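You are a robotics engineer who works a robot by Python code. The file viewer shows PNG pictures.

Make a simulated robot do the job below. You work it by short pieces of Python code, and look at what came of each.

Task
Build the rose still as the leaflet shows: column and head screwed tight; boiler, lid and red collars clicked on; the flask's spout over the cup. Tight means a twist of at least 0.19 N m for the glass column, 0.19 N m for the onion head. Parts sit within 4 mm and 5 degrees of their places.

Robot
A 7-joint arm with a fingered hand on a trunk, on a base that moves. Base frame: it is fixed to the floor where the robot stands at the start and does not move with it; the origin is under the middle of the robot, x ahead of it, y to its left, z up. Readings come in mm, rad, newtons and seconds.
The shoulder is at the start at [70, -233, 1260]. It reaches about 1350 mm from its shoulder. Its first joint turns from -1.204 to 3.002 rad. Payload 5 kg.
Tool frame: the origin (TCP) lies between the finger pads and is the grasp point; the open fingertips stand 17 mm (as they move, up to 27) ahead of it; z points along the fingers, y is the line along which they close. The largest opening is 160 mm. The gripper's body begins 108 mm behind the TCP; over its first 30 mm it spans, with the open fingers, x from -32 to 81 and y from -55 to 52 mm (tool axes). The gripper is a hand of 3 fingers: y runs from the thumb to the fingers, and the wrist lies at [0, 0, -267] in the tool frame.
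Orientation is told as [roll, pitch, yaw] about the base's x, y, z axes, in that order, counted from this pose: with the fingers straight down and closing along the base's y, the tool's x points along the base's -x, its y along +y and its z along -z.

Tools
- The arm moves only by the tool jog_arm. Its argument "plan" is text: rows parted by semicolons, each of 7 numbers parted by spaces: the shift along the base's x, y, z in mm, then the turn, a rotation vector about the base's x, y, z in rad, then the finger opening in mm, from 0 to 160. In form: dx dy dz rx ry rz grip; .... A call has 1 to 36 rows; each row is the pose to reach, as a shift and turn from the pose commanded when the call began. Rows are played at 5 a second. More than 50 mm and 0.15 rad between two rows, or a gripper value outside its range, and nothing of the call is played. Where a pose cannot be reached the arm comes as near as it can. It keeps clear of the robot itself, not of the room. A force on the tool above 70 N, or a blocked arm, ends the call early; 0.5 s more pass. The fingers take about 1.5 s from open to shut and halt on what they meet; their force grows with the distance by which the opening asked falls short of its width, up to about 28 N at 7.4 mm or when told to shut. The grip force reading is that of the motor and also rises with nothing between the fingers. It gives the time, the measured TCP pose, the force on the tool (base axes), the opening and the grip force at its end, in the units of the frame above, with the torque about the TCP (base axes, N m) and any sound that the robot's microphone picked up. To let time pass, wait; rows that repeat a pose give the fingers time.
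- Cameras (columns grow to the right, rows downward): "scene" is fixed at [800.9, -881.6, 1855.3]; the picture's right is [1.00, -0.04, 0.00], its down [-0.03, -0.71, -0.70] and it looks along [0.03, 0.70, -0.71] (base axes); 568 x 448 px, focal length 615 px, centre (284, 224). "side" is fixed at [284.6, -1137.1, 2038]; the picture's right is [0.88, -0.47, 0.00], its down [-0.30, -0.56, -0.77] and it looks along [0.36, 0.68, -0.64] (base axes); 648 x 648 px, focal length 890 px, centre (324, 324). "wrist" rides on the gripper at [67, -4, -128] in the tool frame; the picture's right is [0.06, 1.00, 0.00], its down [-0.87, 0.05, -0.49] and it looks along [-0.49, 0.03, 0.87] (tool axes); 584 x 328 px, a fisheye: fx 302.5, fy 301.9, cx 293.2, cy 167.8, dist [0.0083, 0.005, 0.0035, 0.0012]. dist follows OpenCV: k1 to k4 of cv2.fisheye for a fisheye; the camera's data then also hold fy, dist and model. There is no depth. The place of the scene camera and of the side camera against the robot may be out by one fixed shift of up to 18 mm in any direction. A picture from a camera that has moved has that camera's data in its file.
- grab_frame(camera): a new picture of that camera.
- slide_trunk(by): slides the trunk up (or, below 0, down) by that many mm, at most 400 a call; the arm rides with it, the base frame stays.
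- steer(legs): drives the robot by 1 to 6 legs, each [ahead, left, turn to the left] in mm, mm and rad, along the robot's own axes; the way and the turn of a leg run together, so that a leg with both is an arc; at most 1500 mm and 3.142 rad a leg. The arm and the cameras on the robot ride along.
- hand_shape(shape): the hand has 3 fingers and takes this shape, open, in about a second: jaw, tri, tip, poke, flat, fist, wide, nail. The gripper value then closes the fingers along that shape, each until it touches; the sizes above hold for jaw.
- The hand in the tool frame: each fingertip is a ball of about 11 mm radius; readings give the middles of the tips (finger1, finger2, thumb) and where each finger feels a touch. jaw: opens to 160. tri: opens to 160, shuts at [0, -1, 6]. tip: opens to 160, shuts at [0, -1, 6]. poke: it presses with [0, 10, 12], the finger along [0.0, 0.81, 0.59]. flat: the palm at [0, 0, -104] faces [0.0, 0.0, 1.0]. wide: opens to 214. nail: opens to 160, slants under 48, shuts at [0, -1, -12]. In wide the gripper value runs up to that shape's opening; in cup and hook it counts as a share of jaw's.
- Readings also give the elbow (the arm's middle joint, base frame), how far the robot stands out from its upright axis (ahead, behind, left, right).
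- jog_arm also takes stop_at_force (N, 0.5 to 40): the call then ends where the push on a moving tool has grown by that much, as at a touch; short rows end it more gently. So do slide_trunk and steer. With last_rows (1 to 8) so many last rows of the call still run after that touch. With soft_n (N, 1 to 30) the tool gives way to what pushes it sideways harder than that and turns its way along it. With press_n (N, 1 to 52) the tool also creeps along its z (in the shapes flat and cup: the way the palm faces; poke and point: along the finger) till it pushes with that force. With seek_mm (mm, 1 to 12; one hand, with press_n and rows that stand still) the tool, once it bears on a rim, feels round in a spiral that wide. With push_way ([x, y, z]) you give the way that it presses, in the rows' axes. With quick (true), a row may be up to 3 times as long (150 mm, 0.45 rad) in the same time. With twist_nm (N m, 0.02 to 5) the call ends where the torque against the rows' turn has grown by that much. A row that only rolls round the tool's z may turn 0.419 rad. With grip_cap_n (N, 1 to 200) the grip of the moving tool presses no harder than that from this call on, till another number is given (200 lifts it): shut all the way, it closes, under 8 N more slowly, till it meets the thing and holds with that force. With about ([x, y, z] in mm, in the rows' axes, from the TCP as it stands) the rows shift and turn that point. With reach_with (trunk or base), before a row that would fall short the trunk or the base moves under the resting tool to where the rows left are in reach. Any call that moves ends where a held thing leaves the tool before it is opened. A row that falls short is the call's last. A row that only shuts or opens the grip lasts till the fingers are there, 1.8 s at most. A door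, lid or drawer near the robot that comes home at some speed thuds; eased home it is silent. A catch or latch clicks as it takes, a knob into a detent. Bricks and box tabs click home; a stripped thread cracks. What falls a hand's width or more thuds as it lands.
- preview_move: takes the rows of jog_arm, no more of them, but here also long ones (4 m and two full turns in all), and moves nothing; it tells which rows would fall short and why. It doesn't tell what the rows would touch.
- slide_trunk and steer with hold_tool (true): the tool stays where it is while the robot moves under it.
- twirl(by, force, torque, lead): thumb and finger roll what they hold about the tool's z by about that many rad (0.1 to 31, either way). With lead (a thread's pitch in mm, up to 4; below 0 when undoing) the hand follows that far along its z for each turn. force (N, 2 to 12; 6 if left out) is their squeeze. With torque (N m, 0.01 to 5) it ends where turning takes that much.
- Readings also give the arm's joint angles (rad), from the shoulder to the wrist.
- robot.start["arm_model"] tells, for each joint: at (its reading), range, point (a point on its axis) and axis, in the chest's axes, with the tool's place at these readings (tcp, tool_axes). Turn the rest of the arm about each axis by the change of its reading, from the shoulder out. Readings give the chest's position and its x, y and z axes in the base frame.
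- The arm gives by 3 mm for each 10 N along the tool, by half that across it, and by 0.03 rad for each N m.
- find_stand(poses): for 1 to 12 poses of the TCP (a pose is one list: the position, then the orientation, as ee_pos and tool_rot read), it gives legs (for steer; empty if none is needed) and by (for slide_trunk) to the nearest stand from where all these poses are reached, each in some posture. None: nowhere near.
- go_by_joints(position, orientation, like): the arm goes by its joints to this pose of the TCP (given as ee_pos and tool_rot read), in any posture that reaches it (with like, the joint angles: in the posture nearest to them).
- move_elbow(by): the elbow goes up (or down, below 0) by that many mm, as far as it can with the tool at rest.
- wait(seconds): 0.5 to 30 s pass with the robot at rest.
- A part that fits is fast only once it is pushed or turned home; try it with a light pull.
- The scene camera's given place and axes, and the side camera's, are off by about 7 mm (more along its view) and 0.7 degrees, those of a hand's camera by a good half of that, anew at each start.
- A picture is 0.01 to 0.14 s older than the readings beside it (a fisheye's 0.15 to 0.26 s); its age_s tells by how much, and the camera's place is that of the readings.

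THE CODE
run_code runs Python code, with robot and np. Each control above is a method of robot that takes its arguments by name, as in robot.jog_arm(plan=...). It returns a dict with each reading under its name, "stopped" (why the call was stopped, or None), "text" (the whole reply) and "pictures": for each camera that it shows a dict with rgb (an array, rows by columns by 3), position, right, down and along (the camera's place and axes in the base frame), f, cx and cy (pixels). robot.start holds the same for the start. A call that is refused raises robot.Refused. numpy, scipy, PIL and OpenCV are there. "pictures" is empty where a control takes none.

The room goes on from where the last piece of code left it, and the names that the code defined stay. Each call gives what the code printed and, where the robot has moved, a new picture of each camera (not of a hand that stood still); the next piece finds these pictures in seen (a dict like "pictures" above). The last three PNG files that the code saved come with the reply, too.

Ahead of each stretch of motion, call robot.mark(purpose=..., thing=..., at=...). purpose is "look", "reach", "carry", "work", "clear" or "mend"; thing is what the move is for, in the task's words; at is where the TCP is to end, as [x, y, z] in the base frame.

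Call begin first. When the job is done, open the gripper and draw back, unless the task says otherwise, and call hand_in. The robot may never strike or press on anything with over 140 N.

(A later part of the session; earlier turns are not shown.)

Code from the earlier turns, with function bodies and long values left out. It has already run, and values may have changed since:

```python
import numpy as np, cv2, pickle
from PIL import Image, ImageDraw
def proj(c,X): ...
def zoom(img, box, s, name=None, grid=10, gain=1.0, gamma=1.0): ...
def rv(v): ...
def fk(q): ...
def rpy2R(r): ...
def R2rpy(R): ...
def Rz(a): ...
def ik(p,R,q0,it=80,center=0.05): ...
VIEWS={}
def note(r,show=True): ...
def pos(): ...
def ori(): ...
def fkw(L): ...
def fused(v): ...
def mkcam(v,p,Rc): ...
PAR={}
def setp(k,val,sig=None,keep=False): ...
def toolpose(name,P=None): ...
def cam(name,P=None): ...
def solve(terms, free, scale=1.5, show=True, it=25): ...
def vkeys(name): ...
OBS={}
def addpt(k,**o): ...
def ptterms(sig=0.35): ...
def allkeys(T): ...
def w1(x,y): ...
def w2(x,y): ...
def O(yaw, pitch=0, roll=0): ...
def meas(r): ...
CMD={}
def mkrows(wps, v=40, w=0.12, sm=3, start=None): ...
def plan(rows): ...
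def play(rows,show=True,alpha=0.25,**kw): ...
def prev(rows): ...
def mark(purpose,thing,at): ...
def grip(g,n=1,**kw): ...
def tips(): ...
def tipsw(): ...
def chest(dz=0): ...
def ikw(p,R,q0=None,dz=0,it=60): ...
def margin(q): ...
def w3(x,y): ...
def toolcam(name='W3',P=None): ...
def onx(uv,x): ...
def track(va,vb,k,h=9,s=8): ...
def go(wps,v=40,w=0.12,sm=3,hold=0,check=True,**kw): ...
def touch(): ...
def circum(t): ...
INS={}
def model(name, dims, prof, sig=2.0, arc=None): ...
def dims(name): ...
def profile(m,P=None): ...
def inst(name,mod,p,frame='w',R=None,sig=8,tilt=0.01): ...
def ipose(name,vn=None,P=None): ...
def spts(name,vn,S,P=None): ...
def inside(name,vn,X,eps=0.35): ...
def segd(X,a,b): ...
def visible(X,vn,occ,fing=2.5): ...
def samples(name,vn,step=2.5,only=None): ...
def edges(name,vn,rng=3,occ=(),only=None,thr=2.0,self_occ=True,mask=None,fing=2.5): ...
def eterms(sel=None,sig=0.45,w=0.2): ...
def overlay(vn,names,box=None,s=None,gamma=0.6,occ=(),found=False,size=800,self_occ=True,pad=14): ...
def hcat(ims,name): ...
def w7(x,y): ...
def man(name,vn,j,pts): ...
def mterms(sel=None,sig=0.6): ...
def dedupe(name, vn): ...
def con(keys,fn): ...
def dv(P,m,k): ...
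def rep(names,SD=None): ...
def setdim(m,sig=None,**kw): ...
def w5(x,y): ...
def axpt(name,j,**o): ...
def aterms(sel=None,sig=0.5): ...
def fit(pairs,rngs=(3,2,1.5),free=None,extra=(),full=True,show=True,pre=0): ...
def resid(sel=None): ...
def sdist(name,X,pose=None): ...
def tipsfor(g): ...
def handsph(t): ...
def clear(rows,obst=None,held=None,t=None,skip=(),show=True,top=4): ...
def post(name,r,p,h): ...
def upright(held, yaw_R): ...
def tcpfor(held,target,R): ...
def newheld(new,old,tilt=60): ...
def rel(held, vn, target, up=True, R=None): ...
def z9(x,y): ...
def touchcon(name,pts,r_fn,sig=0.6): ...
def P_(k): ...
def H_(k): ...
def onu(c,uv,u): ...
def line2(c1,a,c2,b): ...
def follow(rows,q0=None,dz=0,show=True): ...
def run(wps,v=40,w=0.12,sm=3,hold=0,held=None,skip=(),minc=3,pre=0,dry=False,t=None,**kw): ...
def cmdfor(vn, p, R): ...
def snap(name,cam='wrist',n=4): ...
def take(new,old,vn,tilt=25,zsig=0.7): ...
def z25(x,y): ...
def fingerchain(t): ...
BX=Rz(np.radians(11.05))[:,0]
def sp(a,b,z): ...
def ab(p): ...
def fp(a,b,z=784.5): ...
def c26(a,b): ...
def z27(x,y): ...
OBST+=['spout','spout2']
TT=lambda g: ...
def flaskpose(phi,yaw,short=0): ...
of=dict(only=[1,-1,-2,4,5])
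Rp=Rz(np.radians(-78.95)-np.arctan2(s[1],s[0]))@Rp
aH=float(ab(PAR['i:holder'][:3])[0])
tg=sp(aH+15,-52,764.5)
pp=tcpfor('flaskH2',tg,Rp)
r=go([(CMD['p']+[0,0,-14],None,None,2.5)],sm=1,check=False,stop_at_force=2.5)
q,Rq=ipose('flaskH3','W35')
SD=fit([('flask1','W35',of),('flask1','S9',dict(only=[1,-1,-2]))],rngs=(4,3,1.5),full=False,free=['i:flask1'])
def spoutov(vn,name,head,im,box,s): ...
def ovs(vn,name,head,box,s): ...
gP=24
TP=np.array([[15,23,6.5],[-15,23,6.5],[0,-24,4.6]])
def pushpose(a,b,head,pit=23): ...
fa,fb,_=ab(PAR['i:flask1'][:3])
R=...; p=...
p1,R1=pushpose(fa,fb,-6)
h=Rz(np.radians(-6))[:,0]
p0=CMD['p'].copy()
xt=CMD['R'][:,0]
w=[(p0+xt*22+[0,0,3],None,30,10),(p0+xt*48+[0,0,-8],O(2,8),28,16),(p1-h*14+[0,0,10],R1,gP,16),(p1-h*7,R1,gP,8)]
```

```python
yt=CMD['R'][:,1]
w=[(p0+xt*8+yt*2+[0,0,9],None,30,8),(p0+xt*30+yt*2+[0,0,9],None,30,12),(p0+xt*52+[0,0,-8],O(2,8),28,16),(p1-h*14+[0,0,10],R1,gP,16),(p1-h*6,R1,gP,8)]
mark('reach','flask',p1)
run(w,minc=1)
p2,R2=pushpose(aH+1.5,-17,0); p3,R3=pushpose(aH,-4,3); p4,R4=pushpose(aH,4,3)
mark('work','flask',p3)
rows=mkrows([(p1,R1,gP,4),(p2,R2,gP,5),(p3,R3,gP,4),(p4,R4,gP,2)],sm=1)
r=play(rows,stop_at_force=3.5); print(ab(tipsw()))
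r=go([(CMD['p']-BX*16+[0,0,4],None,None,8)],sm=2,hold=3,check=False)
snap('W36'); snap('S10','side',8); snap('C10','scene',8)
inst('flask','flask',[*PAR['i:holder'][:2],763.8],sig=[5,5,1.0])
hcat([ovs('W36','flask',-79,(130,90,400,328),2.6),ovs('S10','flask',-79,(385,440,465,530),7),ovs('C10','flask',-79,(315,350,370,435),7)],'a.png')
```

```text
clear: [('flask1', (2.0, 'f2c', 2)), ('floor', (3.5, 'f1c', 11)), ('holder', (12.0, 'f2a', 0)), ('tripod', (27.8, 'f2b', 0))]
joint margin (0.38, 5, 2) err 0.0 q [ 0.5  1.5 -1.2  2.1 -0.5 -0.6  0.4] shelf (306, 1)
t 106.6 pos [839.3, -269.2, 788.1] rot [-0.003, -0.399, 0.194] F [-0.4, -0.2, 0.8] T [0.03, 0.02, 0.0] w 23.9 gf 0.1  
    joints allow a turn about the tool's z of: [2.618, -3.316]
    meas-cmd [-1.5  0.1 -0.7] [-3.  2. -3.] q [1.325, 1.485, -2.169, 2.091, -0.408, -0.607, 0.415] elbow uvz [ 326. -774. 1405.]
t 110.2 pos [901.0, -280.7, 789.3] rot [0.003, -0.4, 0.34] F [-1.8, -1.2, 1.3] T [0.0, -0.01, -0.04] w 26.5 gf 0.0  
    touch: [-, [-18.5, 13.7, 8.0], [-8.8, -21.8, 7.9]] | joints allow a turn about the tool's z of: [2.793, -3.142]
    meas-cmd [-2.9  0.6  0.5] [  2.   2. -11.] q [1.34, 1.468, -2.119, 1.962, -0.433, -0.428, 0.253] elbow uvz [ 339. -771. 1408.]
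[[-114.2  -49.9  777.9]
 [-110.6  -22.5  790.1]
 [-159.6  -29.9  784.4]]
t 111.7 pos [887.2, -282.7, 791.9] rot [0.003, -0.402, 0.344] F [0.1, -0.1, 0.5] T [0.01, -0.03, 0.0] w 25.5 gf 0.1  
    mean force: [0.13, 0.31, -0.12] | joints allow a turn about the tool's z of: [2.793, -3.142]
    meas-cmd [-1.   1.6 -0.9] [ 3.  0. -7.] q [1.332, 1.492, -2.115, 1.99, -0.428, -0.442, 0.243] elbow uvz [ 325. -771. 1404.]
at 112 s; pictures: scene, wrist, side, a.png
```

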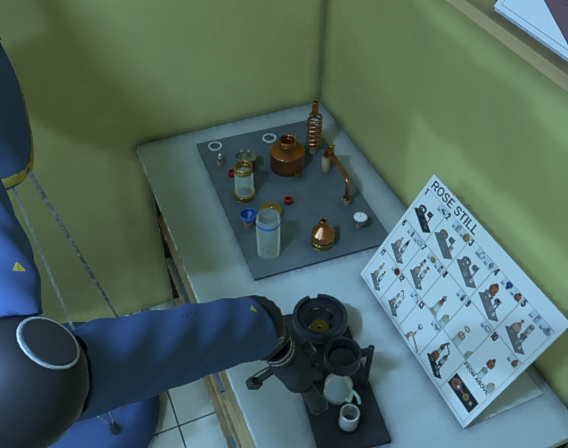

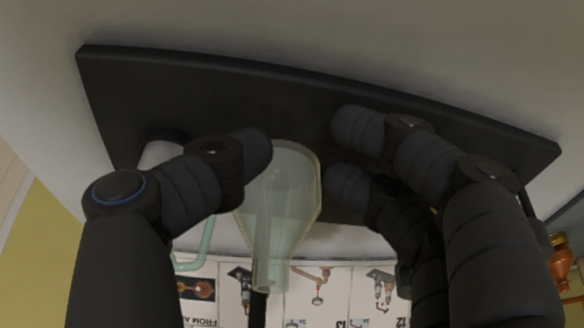

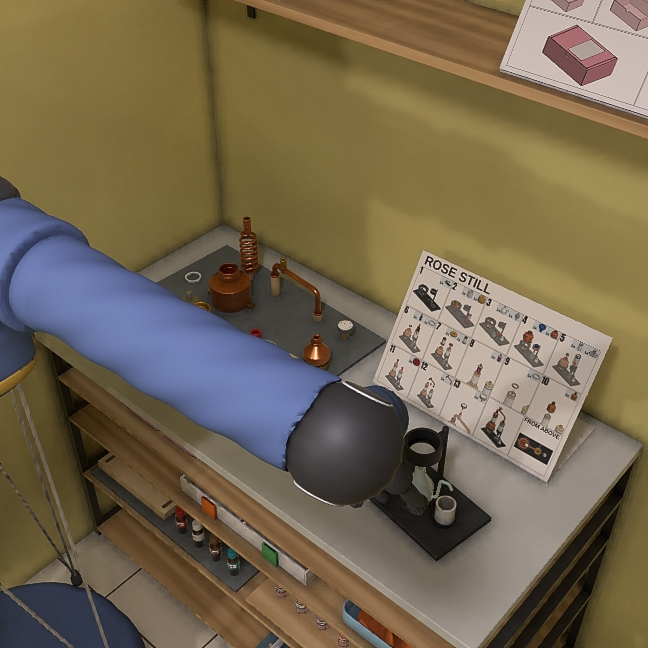

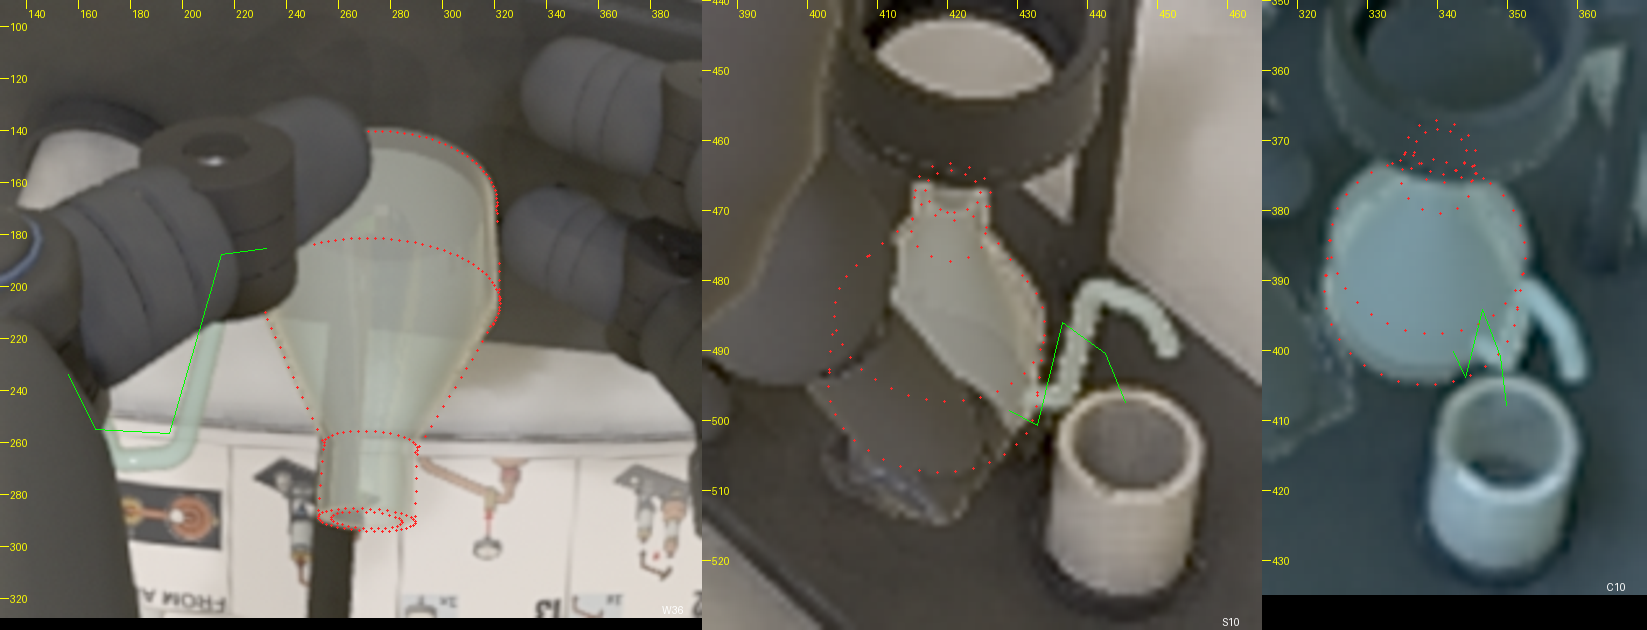

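```python
OBST.remove('flask1'); OBST.append('flask')
of2=dict(only=[1,-1,-2,-3,4])
fit([('cup','S10',{}),('cup','C10',{})],rngs=(2,1.5),full=False,free=['i:cup'],show=False); rep(['cup'])
SD=fit([('flask','W36',of2),('flask','C10',dict(only=[1,-1,-2],occ=['holder']))],rngs=(3,1.5),full=False,free=['i:flask','v:W36']); rep(['flask'],SD); print(ab(PAR['i:flask'][:3]))
def heading(name,*obs):
    out=[]
    for vn,uv in obs:
        hs=np.arange(-120,-30,0.25); P=PAR['i:'+name][:3]; X=P+np.c_[64.4*np.cos(np.radians(hs)),64.4*np.sin(np.radians(hs)),np.full(len(hs),55.2)]
        e=np.linalg.norm(proj(cam(vn),X)-uv,axis=1); out.append((vn,hs[e.argmin()],e.min().round(1)))
    return out
print(heading('flask',('S10',(385+(1170-702)/7,440+353/7)),('C10',(315+(1575-1262)/7,350+377/7))))
F=PAR['i:flask'][:3]
for pit in (38,44):
  for yaw in (5,0,-15,-20):
    R=O(yaw,pit); p=F+[0,0,14+15*np.sin(np.radians(pit))]-R@[0,1.5,5.5]
    print(pit,yaw,clear([(p,R,66)],show=False,skip=['flask'])[:3])
```

```text
cup [ 950.  -343.4  764.     0.    -0. ]  {'r': 18.1, 'ri': 14.9, 'h': 40.3}
rms 1.24 n 110 it 3
flask [ 936.2 -278.4  764.    -0.     0. ] [0.6 0.7 0.6 0.  0. ] {'rb': 27.3, 'r': 27.2, 'h1': 28.1, 'rn': 9.5, 'h2': 61.6, 'h': 77.3, 'ri': 7.0}
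[-139.9   -0.4  764. ]
[('S10', np.float64(-60.5), np.float64(0.6)), ('C10', np.float64(-60.25), np.float64(0.2))]
38 5 [('cup', (-7.6, 'thc', 0)), ('floor', (3.6, 'f1c', 0)), ('tripod', (5.4, 'f2b', 0))]
38 0 [('cup', (-5.1, 'thc', 0)), ('floor', (3.6, 'f1c', 0)), ('tripod', (3.7, 'f2b', 0))]
38 -15 [('tripod', (-10.3, 'f1a', 0)), ('floor', (3.6, 'f1c', 0)), ('cup', (4.3, 'thc', 0))]
38 -20 [('tripod', (-12.9, 'f1a', 0)), ('floor', (3.6, 'f1c', 0)), ('cup', (8.0, 'thc', 0))]
44 5 [('cup', (-7.3, 'thc', 0)), ('floor', (3.7, 'f1c', 0)), ('tripod', (5.8, 'f2b', 0))]
44 0 [('cup', (-5.0, 'thc', 0)), ('tripod', (3.1, 'f2b', 0)), ('floor', (3.7, 'f1c', 0))]
44 -15 [('tripod', (-10.9, 'f1a', 0)), ('floor', (3.7, 'f1c', 0)), ('cup', (4.3, 'thc', 0))]
44 -20 [('tripod', (-14.2, 'f1a', 0)), ('floor', (3.7, 'f1c', 0)), ('cup', (8.0, 'thc', 0))]
at 112 s; pictures: none, as the robot has not moved
```

```python
gP=32; TP=np.array([[15,27,6.5],[-15,27,6.5],[0,-28,4.6]]); fa,fb,_=ab(F)
def rollpose(hd,over):
    h=Rz(np.radians(hd))[:,0]; p,R=pushpose(fa,fb+0.8,hd,27); return p+h*over,R
for hd in (21,11,1): print(hd,clear([(*rollpose(hd,3),gP)],t=TP,show=False,skip=['flask'])[:3])
tp,tR=toolpose('W36'); off=VIEWS['W36']['cmd'][0]-tp; print(off)
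mark('mend','flask',rollpose(2,3)[0])
W=lambda hd,o:(rollpose(hd,o)[0]+off,rollpose(hd,o)[1],gP)
rows=mkrows([W(20,-7)+(8,),W(20,0)+(3.5,),W(20,3.5)+(2,)],sm=1); clear(rows,t=TP,skip=['flask'])
r=play(rows,stop_at_force=6)
if not r['stopped']:
    r=play([W(h,3.5) for h in np.linspace(20,1,9)[1:]]+[W(1,3.5)],stop_at_force=6)
snap('S11','side',8); snap('C11','scene',8)
hcat([ovs('S11','flask',-79,(385,440,465,530),7),ovs('C11','flask',-79,(315,350,370,435),7)],'a.png')
```

```text
21 [('cup', (-2.4, 'thb', 0)), ('floor', (3.0, 'f1c', 0)), ('holder', (17.1, 'palm', 0))]
11 [('floor', (3.0, 'f1c', 0)), ('cup', (6.1, 'thb', 0)), ('holder', (17.0, 'palm', 0))]
1 [('floor', (3.0, 'f1c', 0)), ('cup', (14.9, 'thb', 0)), ('holder', (16.9, 'palm', 0))]
[-0.5 -1.2  0.6]
clear: [('cup', (-1.9, 'thb', 5)), ('floor', (3.6, 'f1c', 5)), ('holder', (17.7, 'palm', 5)), ('tripod', (30.3, 'f2b', 0))]
t 113.4 pos [905.5, -293.4, 789.3] rot [-0.001, -0.47, 0.598] F [-1.5, -1.5, 0.2] T [0.0, -0.03, -0.01] w 31.8 gf 0.2  
    touch: [-, [-19.0, 18.1, 8.6], [-7.0, -21.0, 8.1]] | joints allow a turn about the tool's z of: [2.967, -2.967]
    meas-cmd [-3.8 -2.1 -0.9] [-1.  1. -5.] q [1.302, 1.515, -2.11, 1.918, -0.309, -0.267, -0.075] elbow uvz [ 314. -774. 1406.]
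t 115.4 pos [905.0, -282.2, 789.7] rot [0.004, -0.472, 0.268] F [-1.3, -0.5, 0.8] T [0.01, 0.0, 0.02] w 31.4 gf 0.1  
    touch: [-, [-18.5, 18.0, 8.5], [-5.6, -19.8, 8.3]] | joints allow a turn about the tool's z of: [2.618, -3.316]
    meas-cmd [-1.9 -0.4 -0.5] [ 4.  0. -1.] q [1.272, 1.48, -2.087, 1.983, -0.325, -0.496, 0.267] elbow uvz [ 332. -773. 1399.]
at 115 s; pictures: scene, wrist, side, a.png
```

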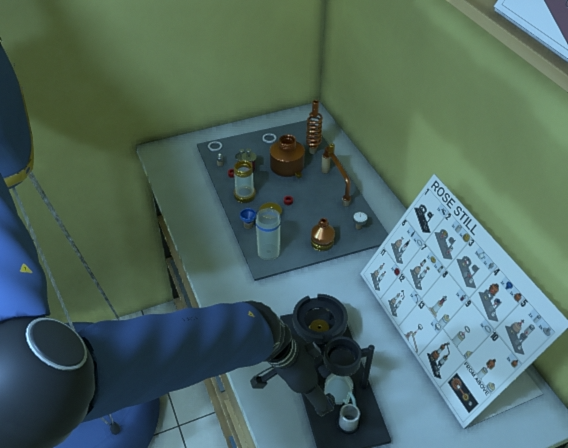

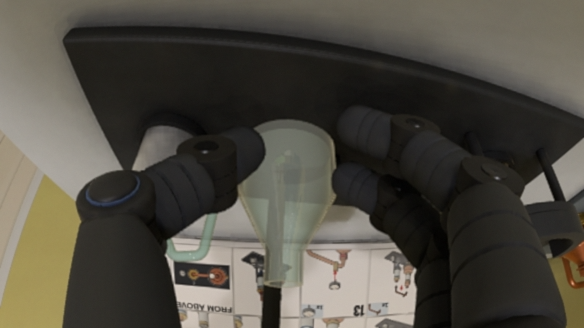

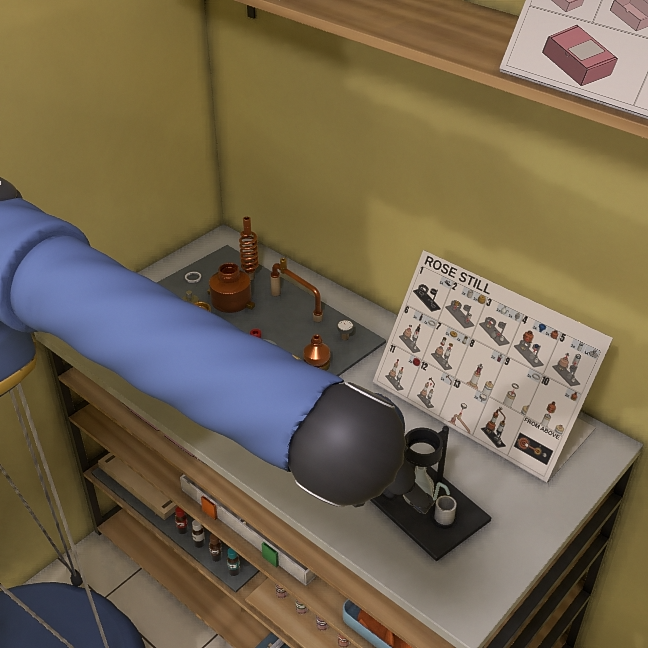

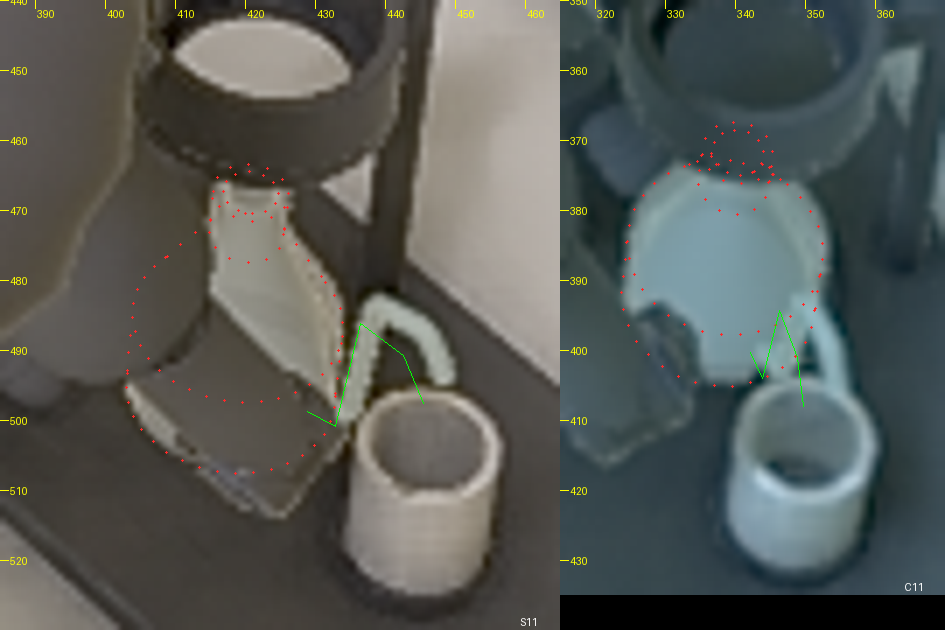

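```python
print(heading('flask',('S11',(385+449/7,440+380/7)),('C11',(315+(843-560)/7,350+394/7))))
for hd in (-5,-12,-18): print(hd,clear([(*rollpose(hd,4),gP)],t=TP,show=False,skip=['flask'])[:3])
r=play([W(h,4.2) for h in np.linspace(1,-11,6)[1:]]+[W(-11,4.2)]*2,stop_at_force=6)
snap('S12','side',8); snap('C12','scene',8)
hcat([ovs('S12','flask',-79,(385,440,465,530),7),ovs('C12','flask',-79,(315,350,370,435),7)],'a.png')
```

```text
[('S11', np.float64(-69.75), np.float64(0.3)), ('C11', np.float64(-69.0), np.float64(0.0))]
-5 [('floor', (3.0, 'f1c', 0)), ('tripod', (13.0, 'f2a', 0)), ('holder', (15.9, 'palm', 0))]
-12 [('floor', (3.0, 'f1c', 0)), ('tripod', (6.5, 'f2a', 0)), ('holder', (15.8, 'palm', 0))]
-18 [('tripod', (2.1, 'f2a', 0)), ('floor', (3.0, 'f1c', 0)), ('leg3', (10.7, 'f1a', 0))]
t 117.2 pos [904.9, -275.6, 789.8] rot [0.003, -0.474, 0.06] F [-2.7, -1.6, 0.5] T [-0.03, -0.05, 0.0] w 30.7 gf 0.1  
    mean force: [-2.02, -0.91, 0.52] | touch: [-, [-17.7, 17.4, 8.9], [-6.8, -20.8, 9.2]] | joints allow a turn about the tool's z of: [2.443, -3.491]
    meas-cmd [-2.9  0.1 -0.4] [ 3. -3.  0.] q [1.258, 1.44, -2.065, 2.009, -0.394, -0.635, 0.525] elbow uvz [ 355. -767. 1393.]
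at 117 s; pictures: scene, wrist, side, a.png
```

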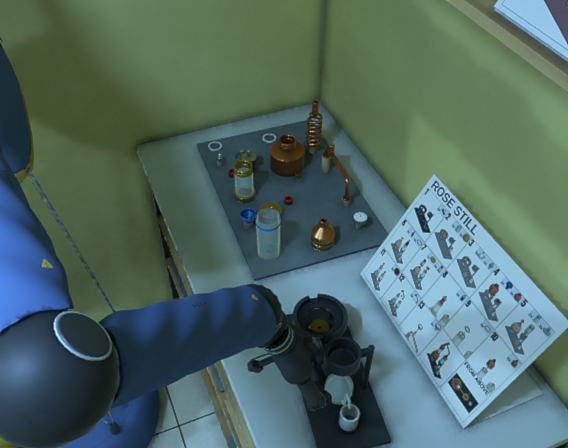

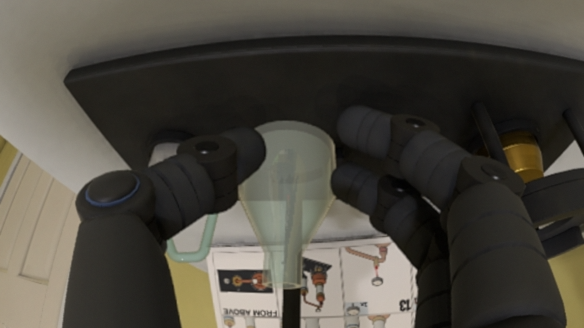

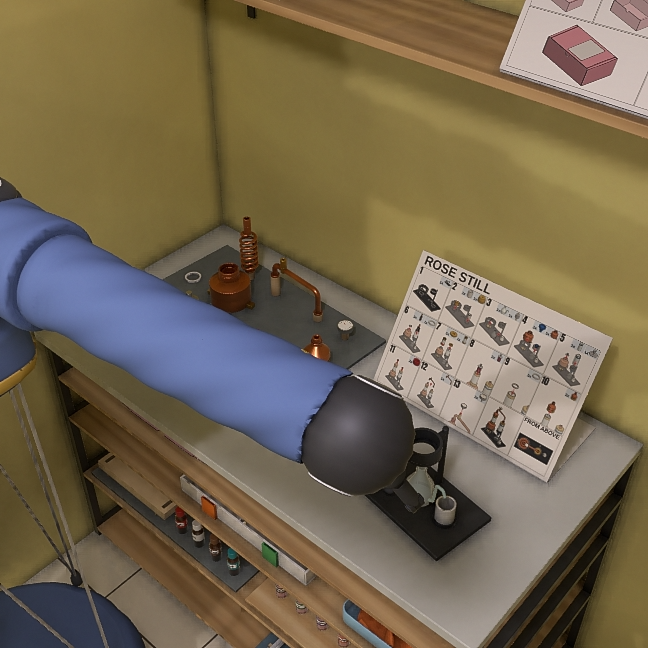

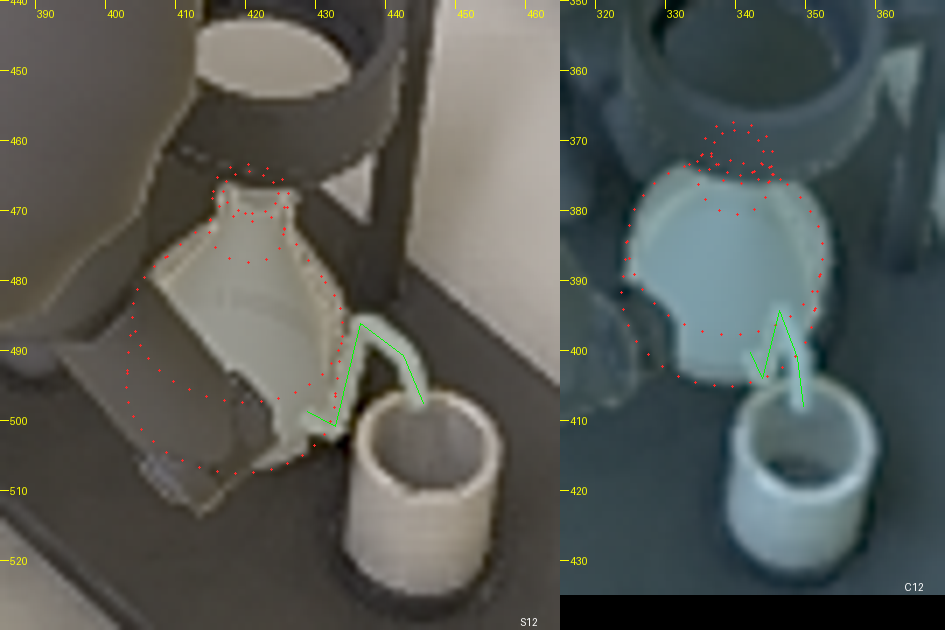

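```python
OBST.append('cring'); 
post('spoutF',4,sp(aH-41,0,783),49); post('spoutF2',4,sp(aH-60,0,818),14); OBST+=['spoutF','spoutF2']; OBST.remove('cring')
p0=CMD['p'].copy(); h=Rz(np.radians(-11))[:,0]; Wk=PAR['p:wick'].copy(); print(Wk)
Rw=O(15,25); so=Wk-Rw[:,2]*60
mark('clear','flask',p0-h*60+[0,0,60])
w=[(p0-h*14+[0,0,2],None,32,8),(p0-h*60+[0,0,50],None,32,25),([790,-120,930],O(8,25),40,42),([690,230,935],Rw,50,45),(so+[-5,-40,45],Rw,56,35),(so,Rw,56,18)]
rows=mkrows(w); rows+=[rows[-1]]*3; clear(rows,skip=['flask']); follow(rows); t=prev(rows); print(t,len(rows))
if t.startswith('every') and len(rows)<=36:
    mark('reach','wick',Wk); play(rows); snap('W37'); snap('S13','side',8); snap('C13','scene',8)
    u=proj(cam('W37'),Wk)[0].astype(int); print(u)
    hcat([zoom(VIEWS['W37']['f32'],(u[0]-40,u[1]-65,u[0]+40,u[1]+25),9,grid=5,gamma=0.6),zoom(VIEWS['W37']['f32'],(100,0,484,328),2.4,grid=20,gamma=0.7)],'a.png')
```

```text
[682.7 437.9 795.2]
clear: [('floor', (4.0, 'f1c', 0)), ('tripod', (8.8, 'f2a', 0)), ('holder', (16.2, 'palm', 0)), ('leg3', (21.1, 'f1a', 0))]
joint margin (0.06, 4, 12) err 0.0 q [ 1.5 -0.1 -2.2  1.9 -1.3 -0.6  2.2] shelf (58, 20)
every row is in reach
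fingertips at the last pose, as now bent (base frame): [[639.0, 454.0, 837.0], [666.0, 461.0, 849.0], [666.0, 405.0, 844.0]] 31
t 124.5 pos [656.7, 430.7, 846.8] rot [-0.003, -0.44, 0.258] F [-0.2, 0.3, -0.3] T [0.01, -0.09, 0.01] w 56.2 gf 0.0  
    mean force: [0.01, 0.11, -0.19] | joints allow a turn about the tool's z of: [0.873, -5.236]
    meas-cmd [-1.5 -0.6 -2.8] [-2. -4. -5.] q [1.588, -0.178, -2.229, 1.906, -1.199, -0.557, 2.213] elbow uvz [ 806.  -88. 1435.]
[298 118]
at 124 s; pictures: scene, wrist, side, a.png
```

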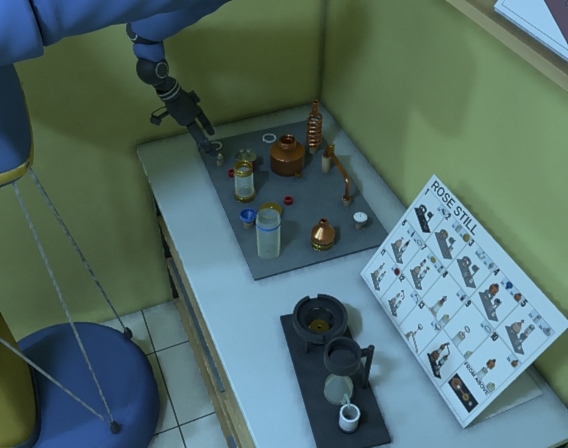

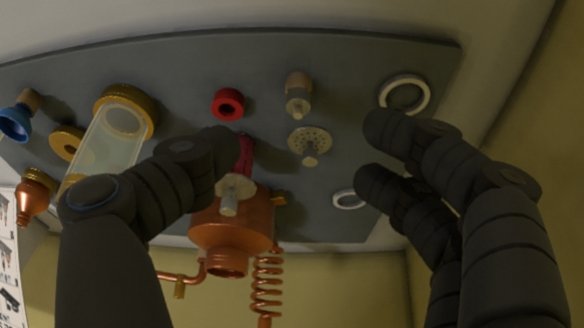

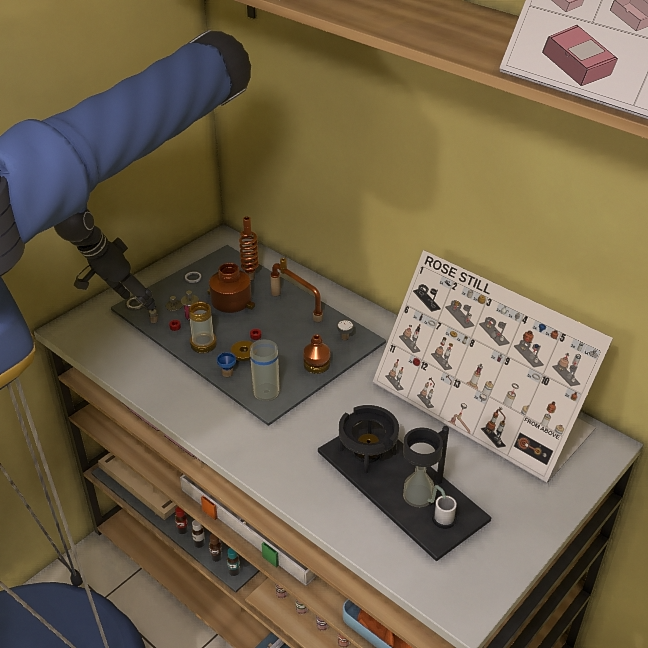

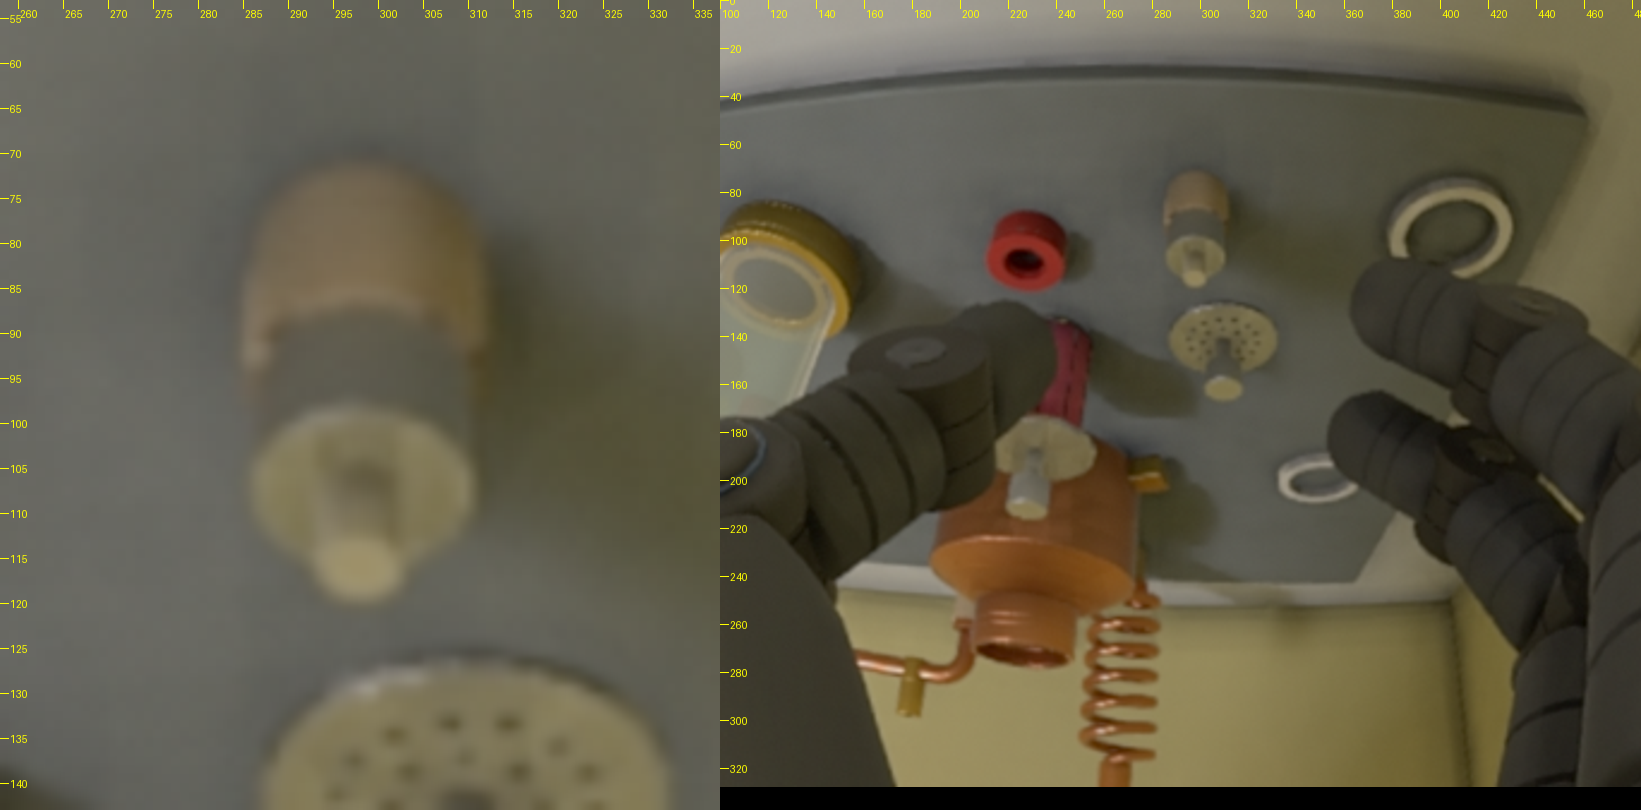

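```python
zm=762.3
model('wickst',dict(rw=8.6,hw=14,r=7.5,h1=24,rt=3,h=33),'[(0,0),(rw,0),(rw,hw),(r,hw),(r,h1),(rt,h1),(rt,h),(0,h)]',sig=1.5); inst('wick0','wickst',[*PAR['p:wick'][:2],zm])
axpt('wick0',6,**OBS.pop('wick')); axpt('wick0',6,W37=(258+360/9,53+570/9)); axpt('wick0',4,W37=(258+362/9,53+488/9))
man('wick0','W37',1,[(258+362/9,53+162/9)]); man('wick0','W37',3,[(258+362/9,53+305/9)]); man('wick0','W37',4,[(258+251/9,53+488/9),(258+473/9,53+488/9),(258+362/9,53+407/9)])
model('collar',dict(r=12.5,h=12,ri=6.5),'[(ri,0),(r,0),(r,h),(ri,h),(ri,0)]',sig=1.5); inst('col1','collar',[*PAR['p:collar1'][:2],zm]); inst('col2','collar',[*PAR['p:collar2'][:2],zm])
axpt('col1',2,**OBS.pop('collar1')); axpt('col2',2,**OBS.pop('collar2'))
model('gasket',dict(r=20.5,h=4,ri=15.5),'[(ri,0),(r,0),(r,h),(ri,h),(ri,0)]',sig=1.5); inst('ring1','gasket',[*PAR['p:ring1'][:2],zm]); inst('ring2','gasket',[*PAR['p:ring2'][:2],zm])
model('gasket2',dict(r=20.5,h=4,ri=15.5),'[(ri,0),(r,0),(r,h),(ri,h),(ri,0)]',sig=1.5); INS['ring2']['mod']='gasket2'
model('sieve',dict(r=18.5,t=2,rk=6,h=22),'[(0,0),(r,0),(r,t),(rk,t),(rk,h),(0,h)]',sig=1.5); inst('sieve0','sieve',[*PAR['p:sieve'][:2],zm]); axpt('sieve0',4,**OBS.pop('sieve')); axpt('sieve0',4,W37=(100+(1224-720)/2.4,388/2.4))
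for n in ('wick0','col1','col2','ring1','ring2','sieve0'): con(['i:'+n,'zmat'],lambda P,n=n:(P['i:'+n][2]-P['zmat'][0])/0.2)
addpt('basket',W37=(100+(1030-720)/2.4,511/2.4)); addpt('ring1',W37=(100+(1451-720)/2.4,228/2.4))
pw=[('wick0','W37',dict(only=[1,-1,-3,4,-5,6])),('col1','W37',{}),('col1','W2',{}),('col2','W13',{}),('col2','W31',{}),('ring1','W37',dict(only=[1,2,3])),('ring1','W2',dict(only=[2,3])),('ring2','W14',dict(only=[2,3])),('ring2','W19',dict(only=[2,3])),('ring2','W4',dict(only=[1,2,3])),('ring2','W29',dict(only=[1,2,3])),('sieve0','W37',dict(only=[1,2,4])),('sieve0','W5',dict(only=[1,2,4,-3])),('sieve0','W4',dict(only=[1,2,4,-3]))]
SD=fit(pw,pre=2,rngs=(3,2,1.2)); rep(['wick0','col1','col2','ring1','ring2','sieve0'],SD); print(PAR['v:W37'],PAR['hand'],PAR['zmat'],PAR['zplate']); rep(['tripod','burner'])
hcat([overlay('W37',['wick0'],size=450,pad=8),overlay('W37',['col1'],size=330,pad=8),overlay('W37',['ring1'],size=330,pad=8),overlay('W19',['ring2'],size=330,pad=8),overlay('W5',['sieve0'],size=400,pad=8)],'a.png')
```

```text
rms 0.87 n 13894 it 3
wick0 [683.3 437.9 761.    0.    0. ] [0.5 0.4 0.5 0.  0. ] {'rw': 9.3, 'hw': 14.9, 'r': 8.0, 'h1': 26.4, 'rt': 3.0, 'h': 34.5}
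col1 [716.9 393.  760.9   0.    0. ] [0.5 0.4 0.5 0.  0. ] {'r': 12.4, 'h': 11.1, 'ri': 6.5}
col2 [864.9 277.6 761.    0.   -0. ] [0.4 0.3 0.5 0.  0. ] {'r': 12.4, 'h': 11.1, 'ri': 6.5}
ring1 [665.5 516.2 760.9  -0.   -0. ] [0.5 0.4 0.5 0.  0. ] {'r': 19.9, 'h': 4.4, 'ri': 15.4}
ring2 [822.9 549.1 761.   -0.   -0. ] [0.4 0.3 0.5 0.  0. ] {'r': 19.9, 'h': 4.0, 'ri': 15.6}
sieve0 [743.2 468.6 761.    0.    0. ] [0.4 0.3 0.5 0.  0. ] {'r': 19.7, 't': 0.8, 'rk': 6.6, 'h': 22.3}
[ 0.4  0.6  2.5  1.5 -0.5 -0.6] [-2.  -3.6  6.3 -0.7 -7.6 -1.3] [761.] [763.]
tripod [ 909.8 -141.1  833.4   -0.     0. ]  {'r': 56.7, 'ri': 48.4, 'rl': 32.0, 'h': 17.9, 'd': 12.8}
burner [ 911.  -142.3  763.5   -6.3  -13.4]  {'rb': 23.7, 'r': 24.0, 'h1': 14.0, 'rt': 20.0, 'h': 28.4, 'rh': 4.0}
at 124 s; pictures: a.png
```

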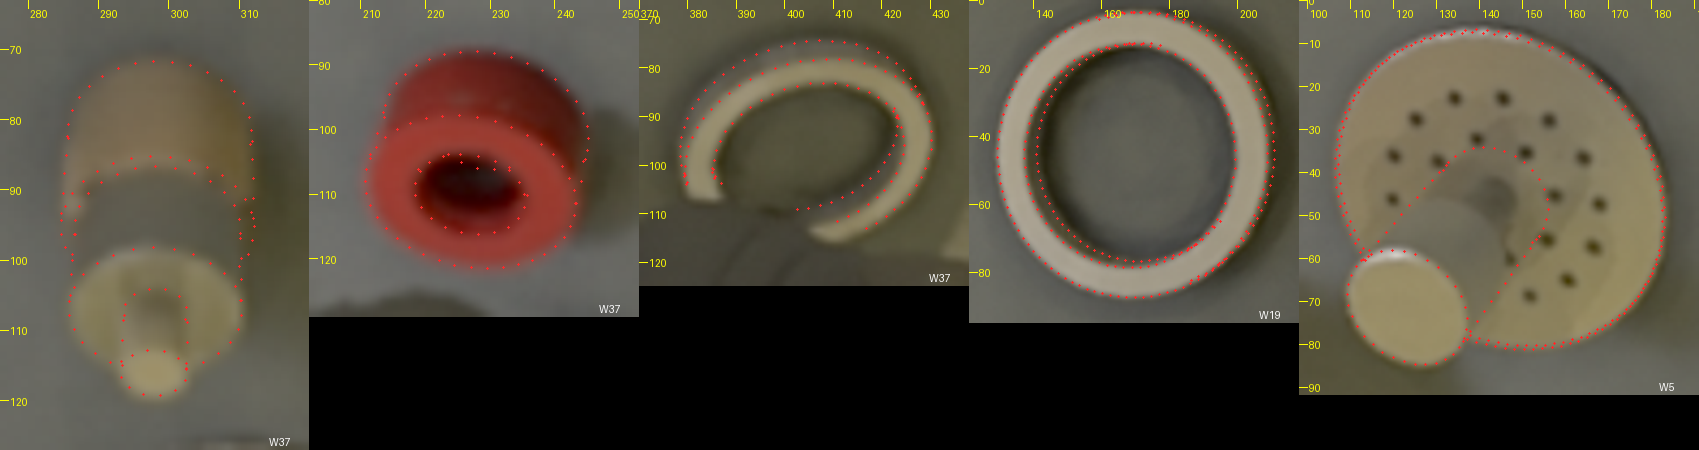

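```python
for o_ in ('o_wick','o_collar1','o_collar2','o_ring1','o_ring2','o_sieve'): OBST.remove(o_)
OBST+=['wick0','col1','col2','ring1','ring2','sieve0']
Rg=O(12,0)@rv([-0.06,0,0]); G=PAR['i:wick0'][:3]+[0,0,dv(PAR,'wickst','h1')-2.0]; tcp=G-Rg@[0,2.5,5.6]; p,R=cmdfor('W37',tcp,Rg)
run([(p+[-4,0,36],O(13,5),34,12),(p+[0,0,24],R,26,8)],hold=4); snap('W38'); print(tips())
pw8=[('wick0','W38',dict(only=[1,-1,-3,4,6])),('col1','W38',{}),('ring1','W38',dict(only=[2,3]))]
SD=fit(pw8,rngs=(4,2,1.2)); rep(['wick0'],SD); print(PAR['v:W38'],PAR['v:W37'],PAR['hand'])
overlay('W38',['wick0'],size=500,pad=25).save('a.png')
```

```text
clear: [('wick0', (16.5, 'f1c', 6)), ('col1', (31.7, 'thc', 10)), ('floor', (35.2, 'thc', 6)), ('o_column', (36.7, 'tha', 6))]
joint margin (0.22, 5, 0) err 0.0 q [ 1.4  0.1 -1.9  1.7 -1.1 -0.2  1.7] shelf (82, 0)
t 126.8 pos [683.2, 435.3, 815.5] rot [0.062, 0.005, 0.208] F [-0.8, -0.3, -0.4] T [-0.02, -0.01, 0.01] w 25.8 gf 0.0  
    mean force: [0.1, 0.0, -0.09] | joints allow a turn about the tool's z of: [1.396, -5.061]
    meas-cmd [-1.3  0.5 -0.2] [-2.  1. -7.] q [1.52, 0.052, -2.129, 1.73, -0.962, -0.148, 1.792] elbow uvz [ 819. -214. 1403.]
[[ 14.4  22.3   6. ]
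 [-15.1  22.4   5.8]
 [ -0.2 -23.9   4.1]]
rms 0.87 n 14004 it 3
wick0 [683.2 438.  761.1   0.    0. ] [0.4 0.3 0.5 0.  0. ] {'rw': 9.3, 'hw': 14.9, 'r': 8.0, 'h1': 26.5, 'rt': 3.0, 'h': 34.5}
[ 0.6 -0.4 -0.3 -0.2 -0.1 -0.1] [ 0.2  0.6  2.6  1.6 -0.4 -0.6] [-2.  -3.6  6.3 -0.7 -7.6 -1.3]
at 127 s; pictures: scene, wrist, side, a.png
```

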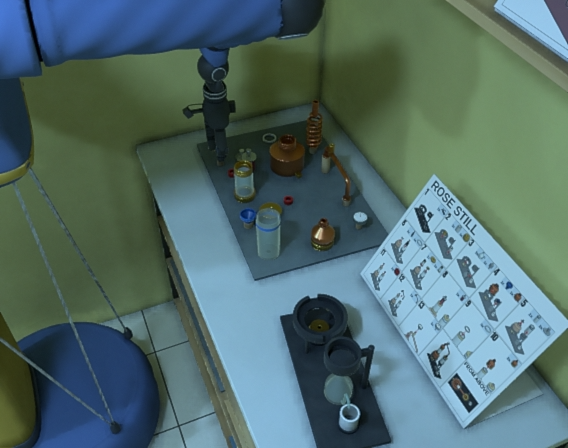

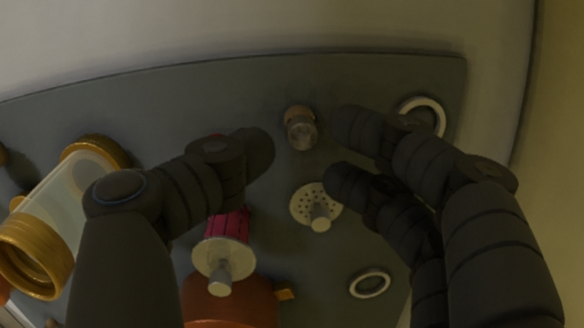

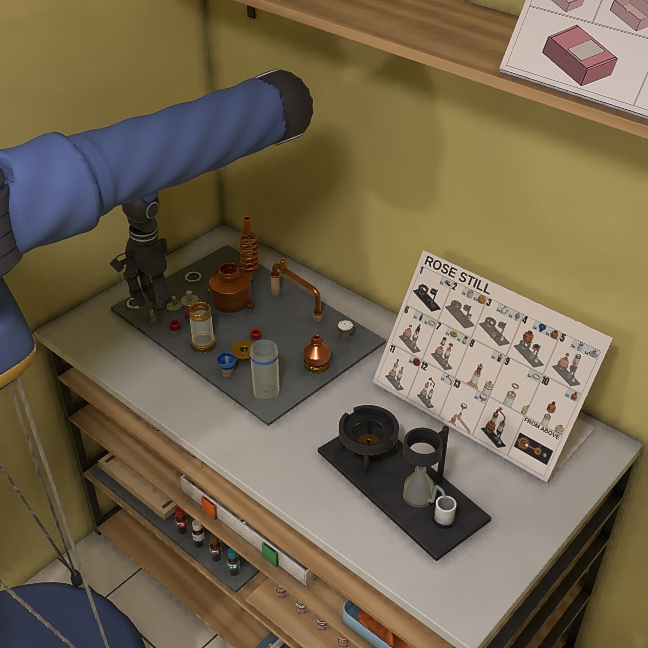

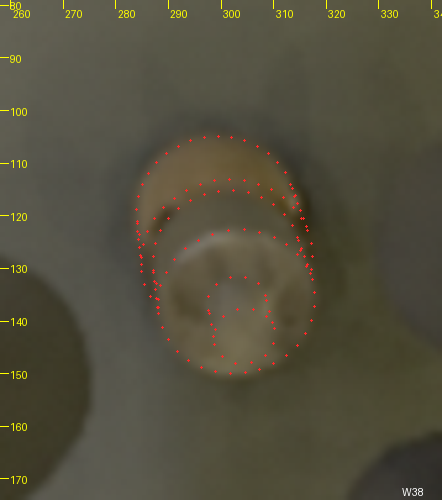

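```python
G=PAR['i:wick0'][:3]+[0,0,dv(PAR,'wickst','h1')-2.0]; tcp=G-Rg@[0,2.5,5.6]; p,R=cmdfor('W38',tcp,Rg)
r=go([(p,CMD['R'],22,8)],sm=2,check=False)
r=grip(0,6,grip_cap_n=6); print(tips()); snap('W39')
fit([('col1','W39',{}),('sieve0','W39',dict(only=[1,2,4])),('ring1','W39',dict(only=[2,3]))],rngs=(3,1.5),full=False,free=['v:W39']); print(PAR['v:W39'])
overlay('W39',['wick0'],size=600,pad=25).save('a.png')
```

```text
t 128.1 pos [682.6, 436.1, 790.7] rot [0.062, 0.004, 0.208] F [0.4, -0.2, -0.5] T [0.0, -0.02, 0.03] w 22.4 gf 0.0  
    joints allow a turn about the tool's z of: [1.396, -4.887]
    meas-cmd [-2.5  0.4 -1.9] [-2. -0. -7.] q [1.497, 0.04, -2.152, 1.698, -0.937, -0.155, 1.775] elbow uvz [ 817. -210. 1387.]
t 130.0 pos [682.8, 436.0, 790.7] rot [0.062, 0.004, 0.208] F [0.3, 0.1, 0.0] T [-0.01, 0.0, 0.02] w 4.9 gf 4.3  
    mean force: [0.13, -0.13, 0.37] | touch: [[7.5, 6.7, 5.3], [-6.8, 6.3, 6.2], [-0.1, -4.3, 5.6]] | joints allow a turn about the tool's z of: [1.396, -4.887]
    meas-cmd [-2.3  0.3 -1.9] [-2. -0. -7.] q [1.497, 0.04, -2.152, 1.698, -0.937, -0.155, 1.775] elbow uvz [ 817. -210. 1387.]
[[ 14.7  10.6   6.1]
 [-15.2   8.9   5.6]
 [  1.  -14.3   3.4]]
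rms 0.47 n 114 it 1
[ 0.9 -0.8 -0.7  0.   0.1 -0.6]
at 130 s; pictures: scene, wrist, side, a.png
```

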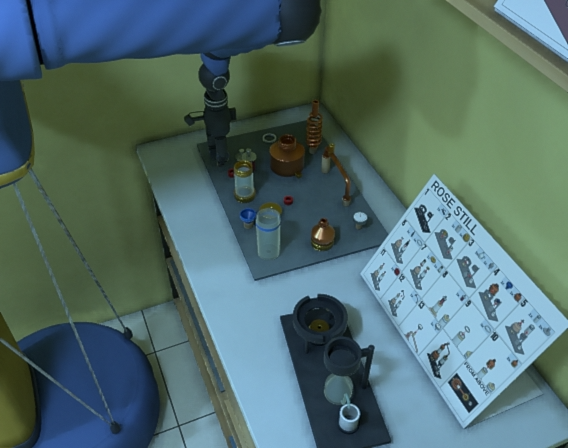

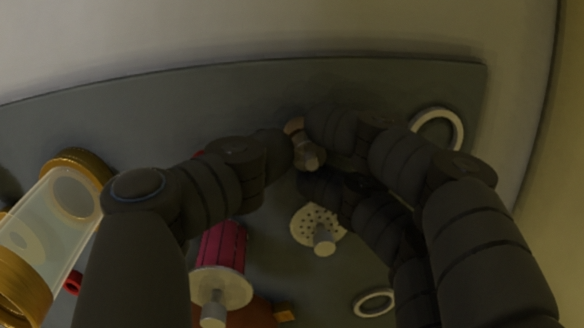

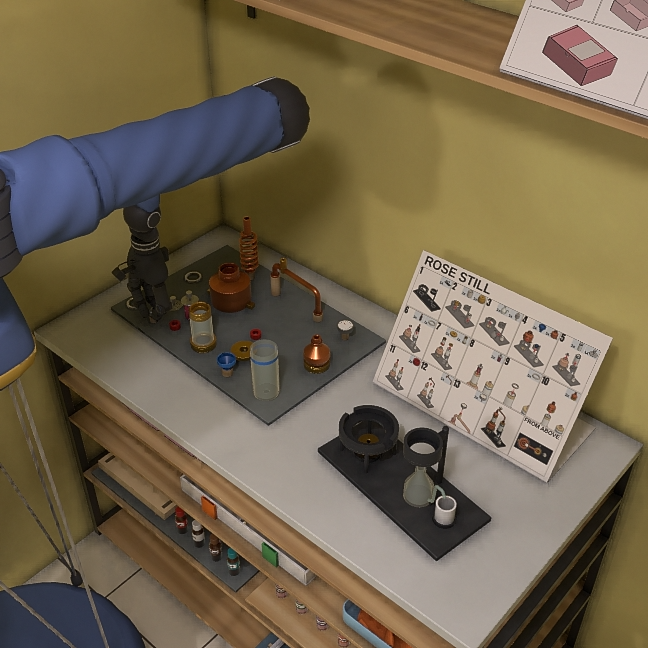

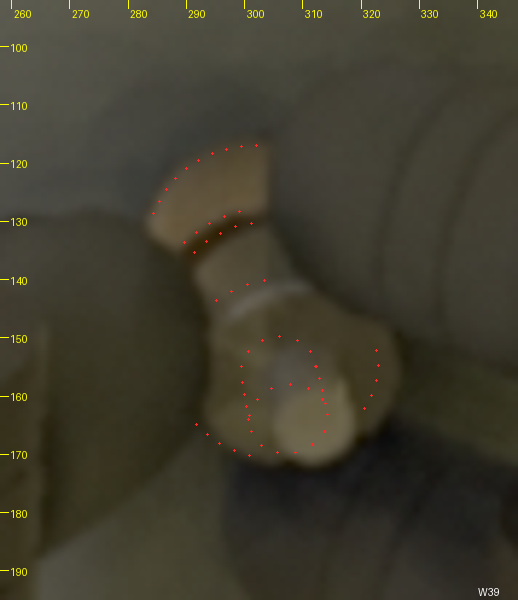

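```python
mark('carry','wick',sp(0,0,820))
p0=CMD['p'].copy()
r=play([(p0+[0,0,z],CMD['R'],0) for z in (2,4.5,7,7,7,7,7)]); print(tips()); snap('W40')
hcat([zoom(VIEWS[v]['f32'],(270,105,340,185),8,grid=5,gamma=0.45) for v in ('W39','W40')],'a.png')
```

```text
t 131.5 pos [683.3, 437.1, 797.9] rot [0.062, 0.004, 0.208] F [0.3, -0.4, 0.1] T [0.0, 0.03, -0.01] w 4.9 gf 4.4  
    mean force: [0.38, -0.4, -0.19] | touch: [[7.1, 6.9, 5.2], [-6.7, 5.8, 6.3], [-0.3, -3.4, 5.2]] | joints allow a turn about the tool's z of: [1.396, -4.887]
    meas-cmd [-1.8  1.4 -1.7] [-2. -0. -7.] q [1.506, 0.044, -2.143, 1.709, -0.946, -0.154, 1.782] elbow uvz [ 818. -210. 1391.]
[[ 14.7  10.6   6.1]
 [-15.2   8.9   5.6]
 [  1.  -14.3   3.4]]
at 132 s; pictures: scene, wrist, side, a.png
```

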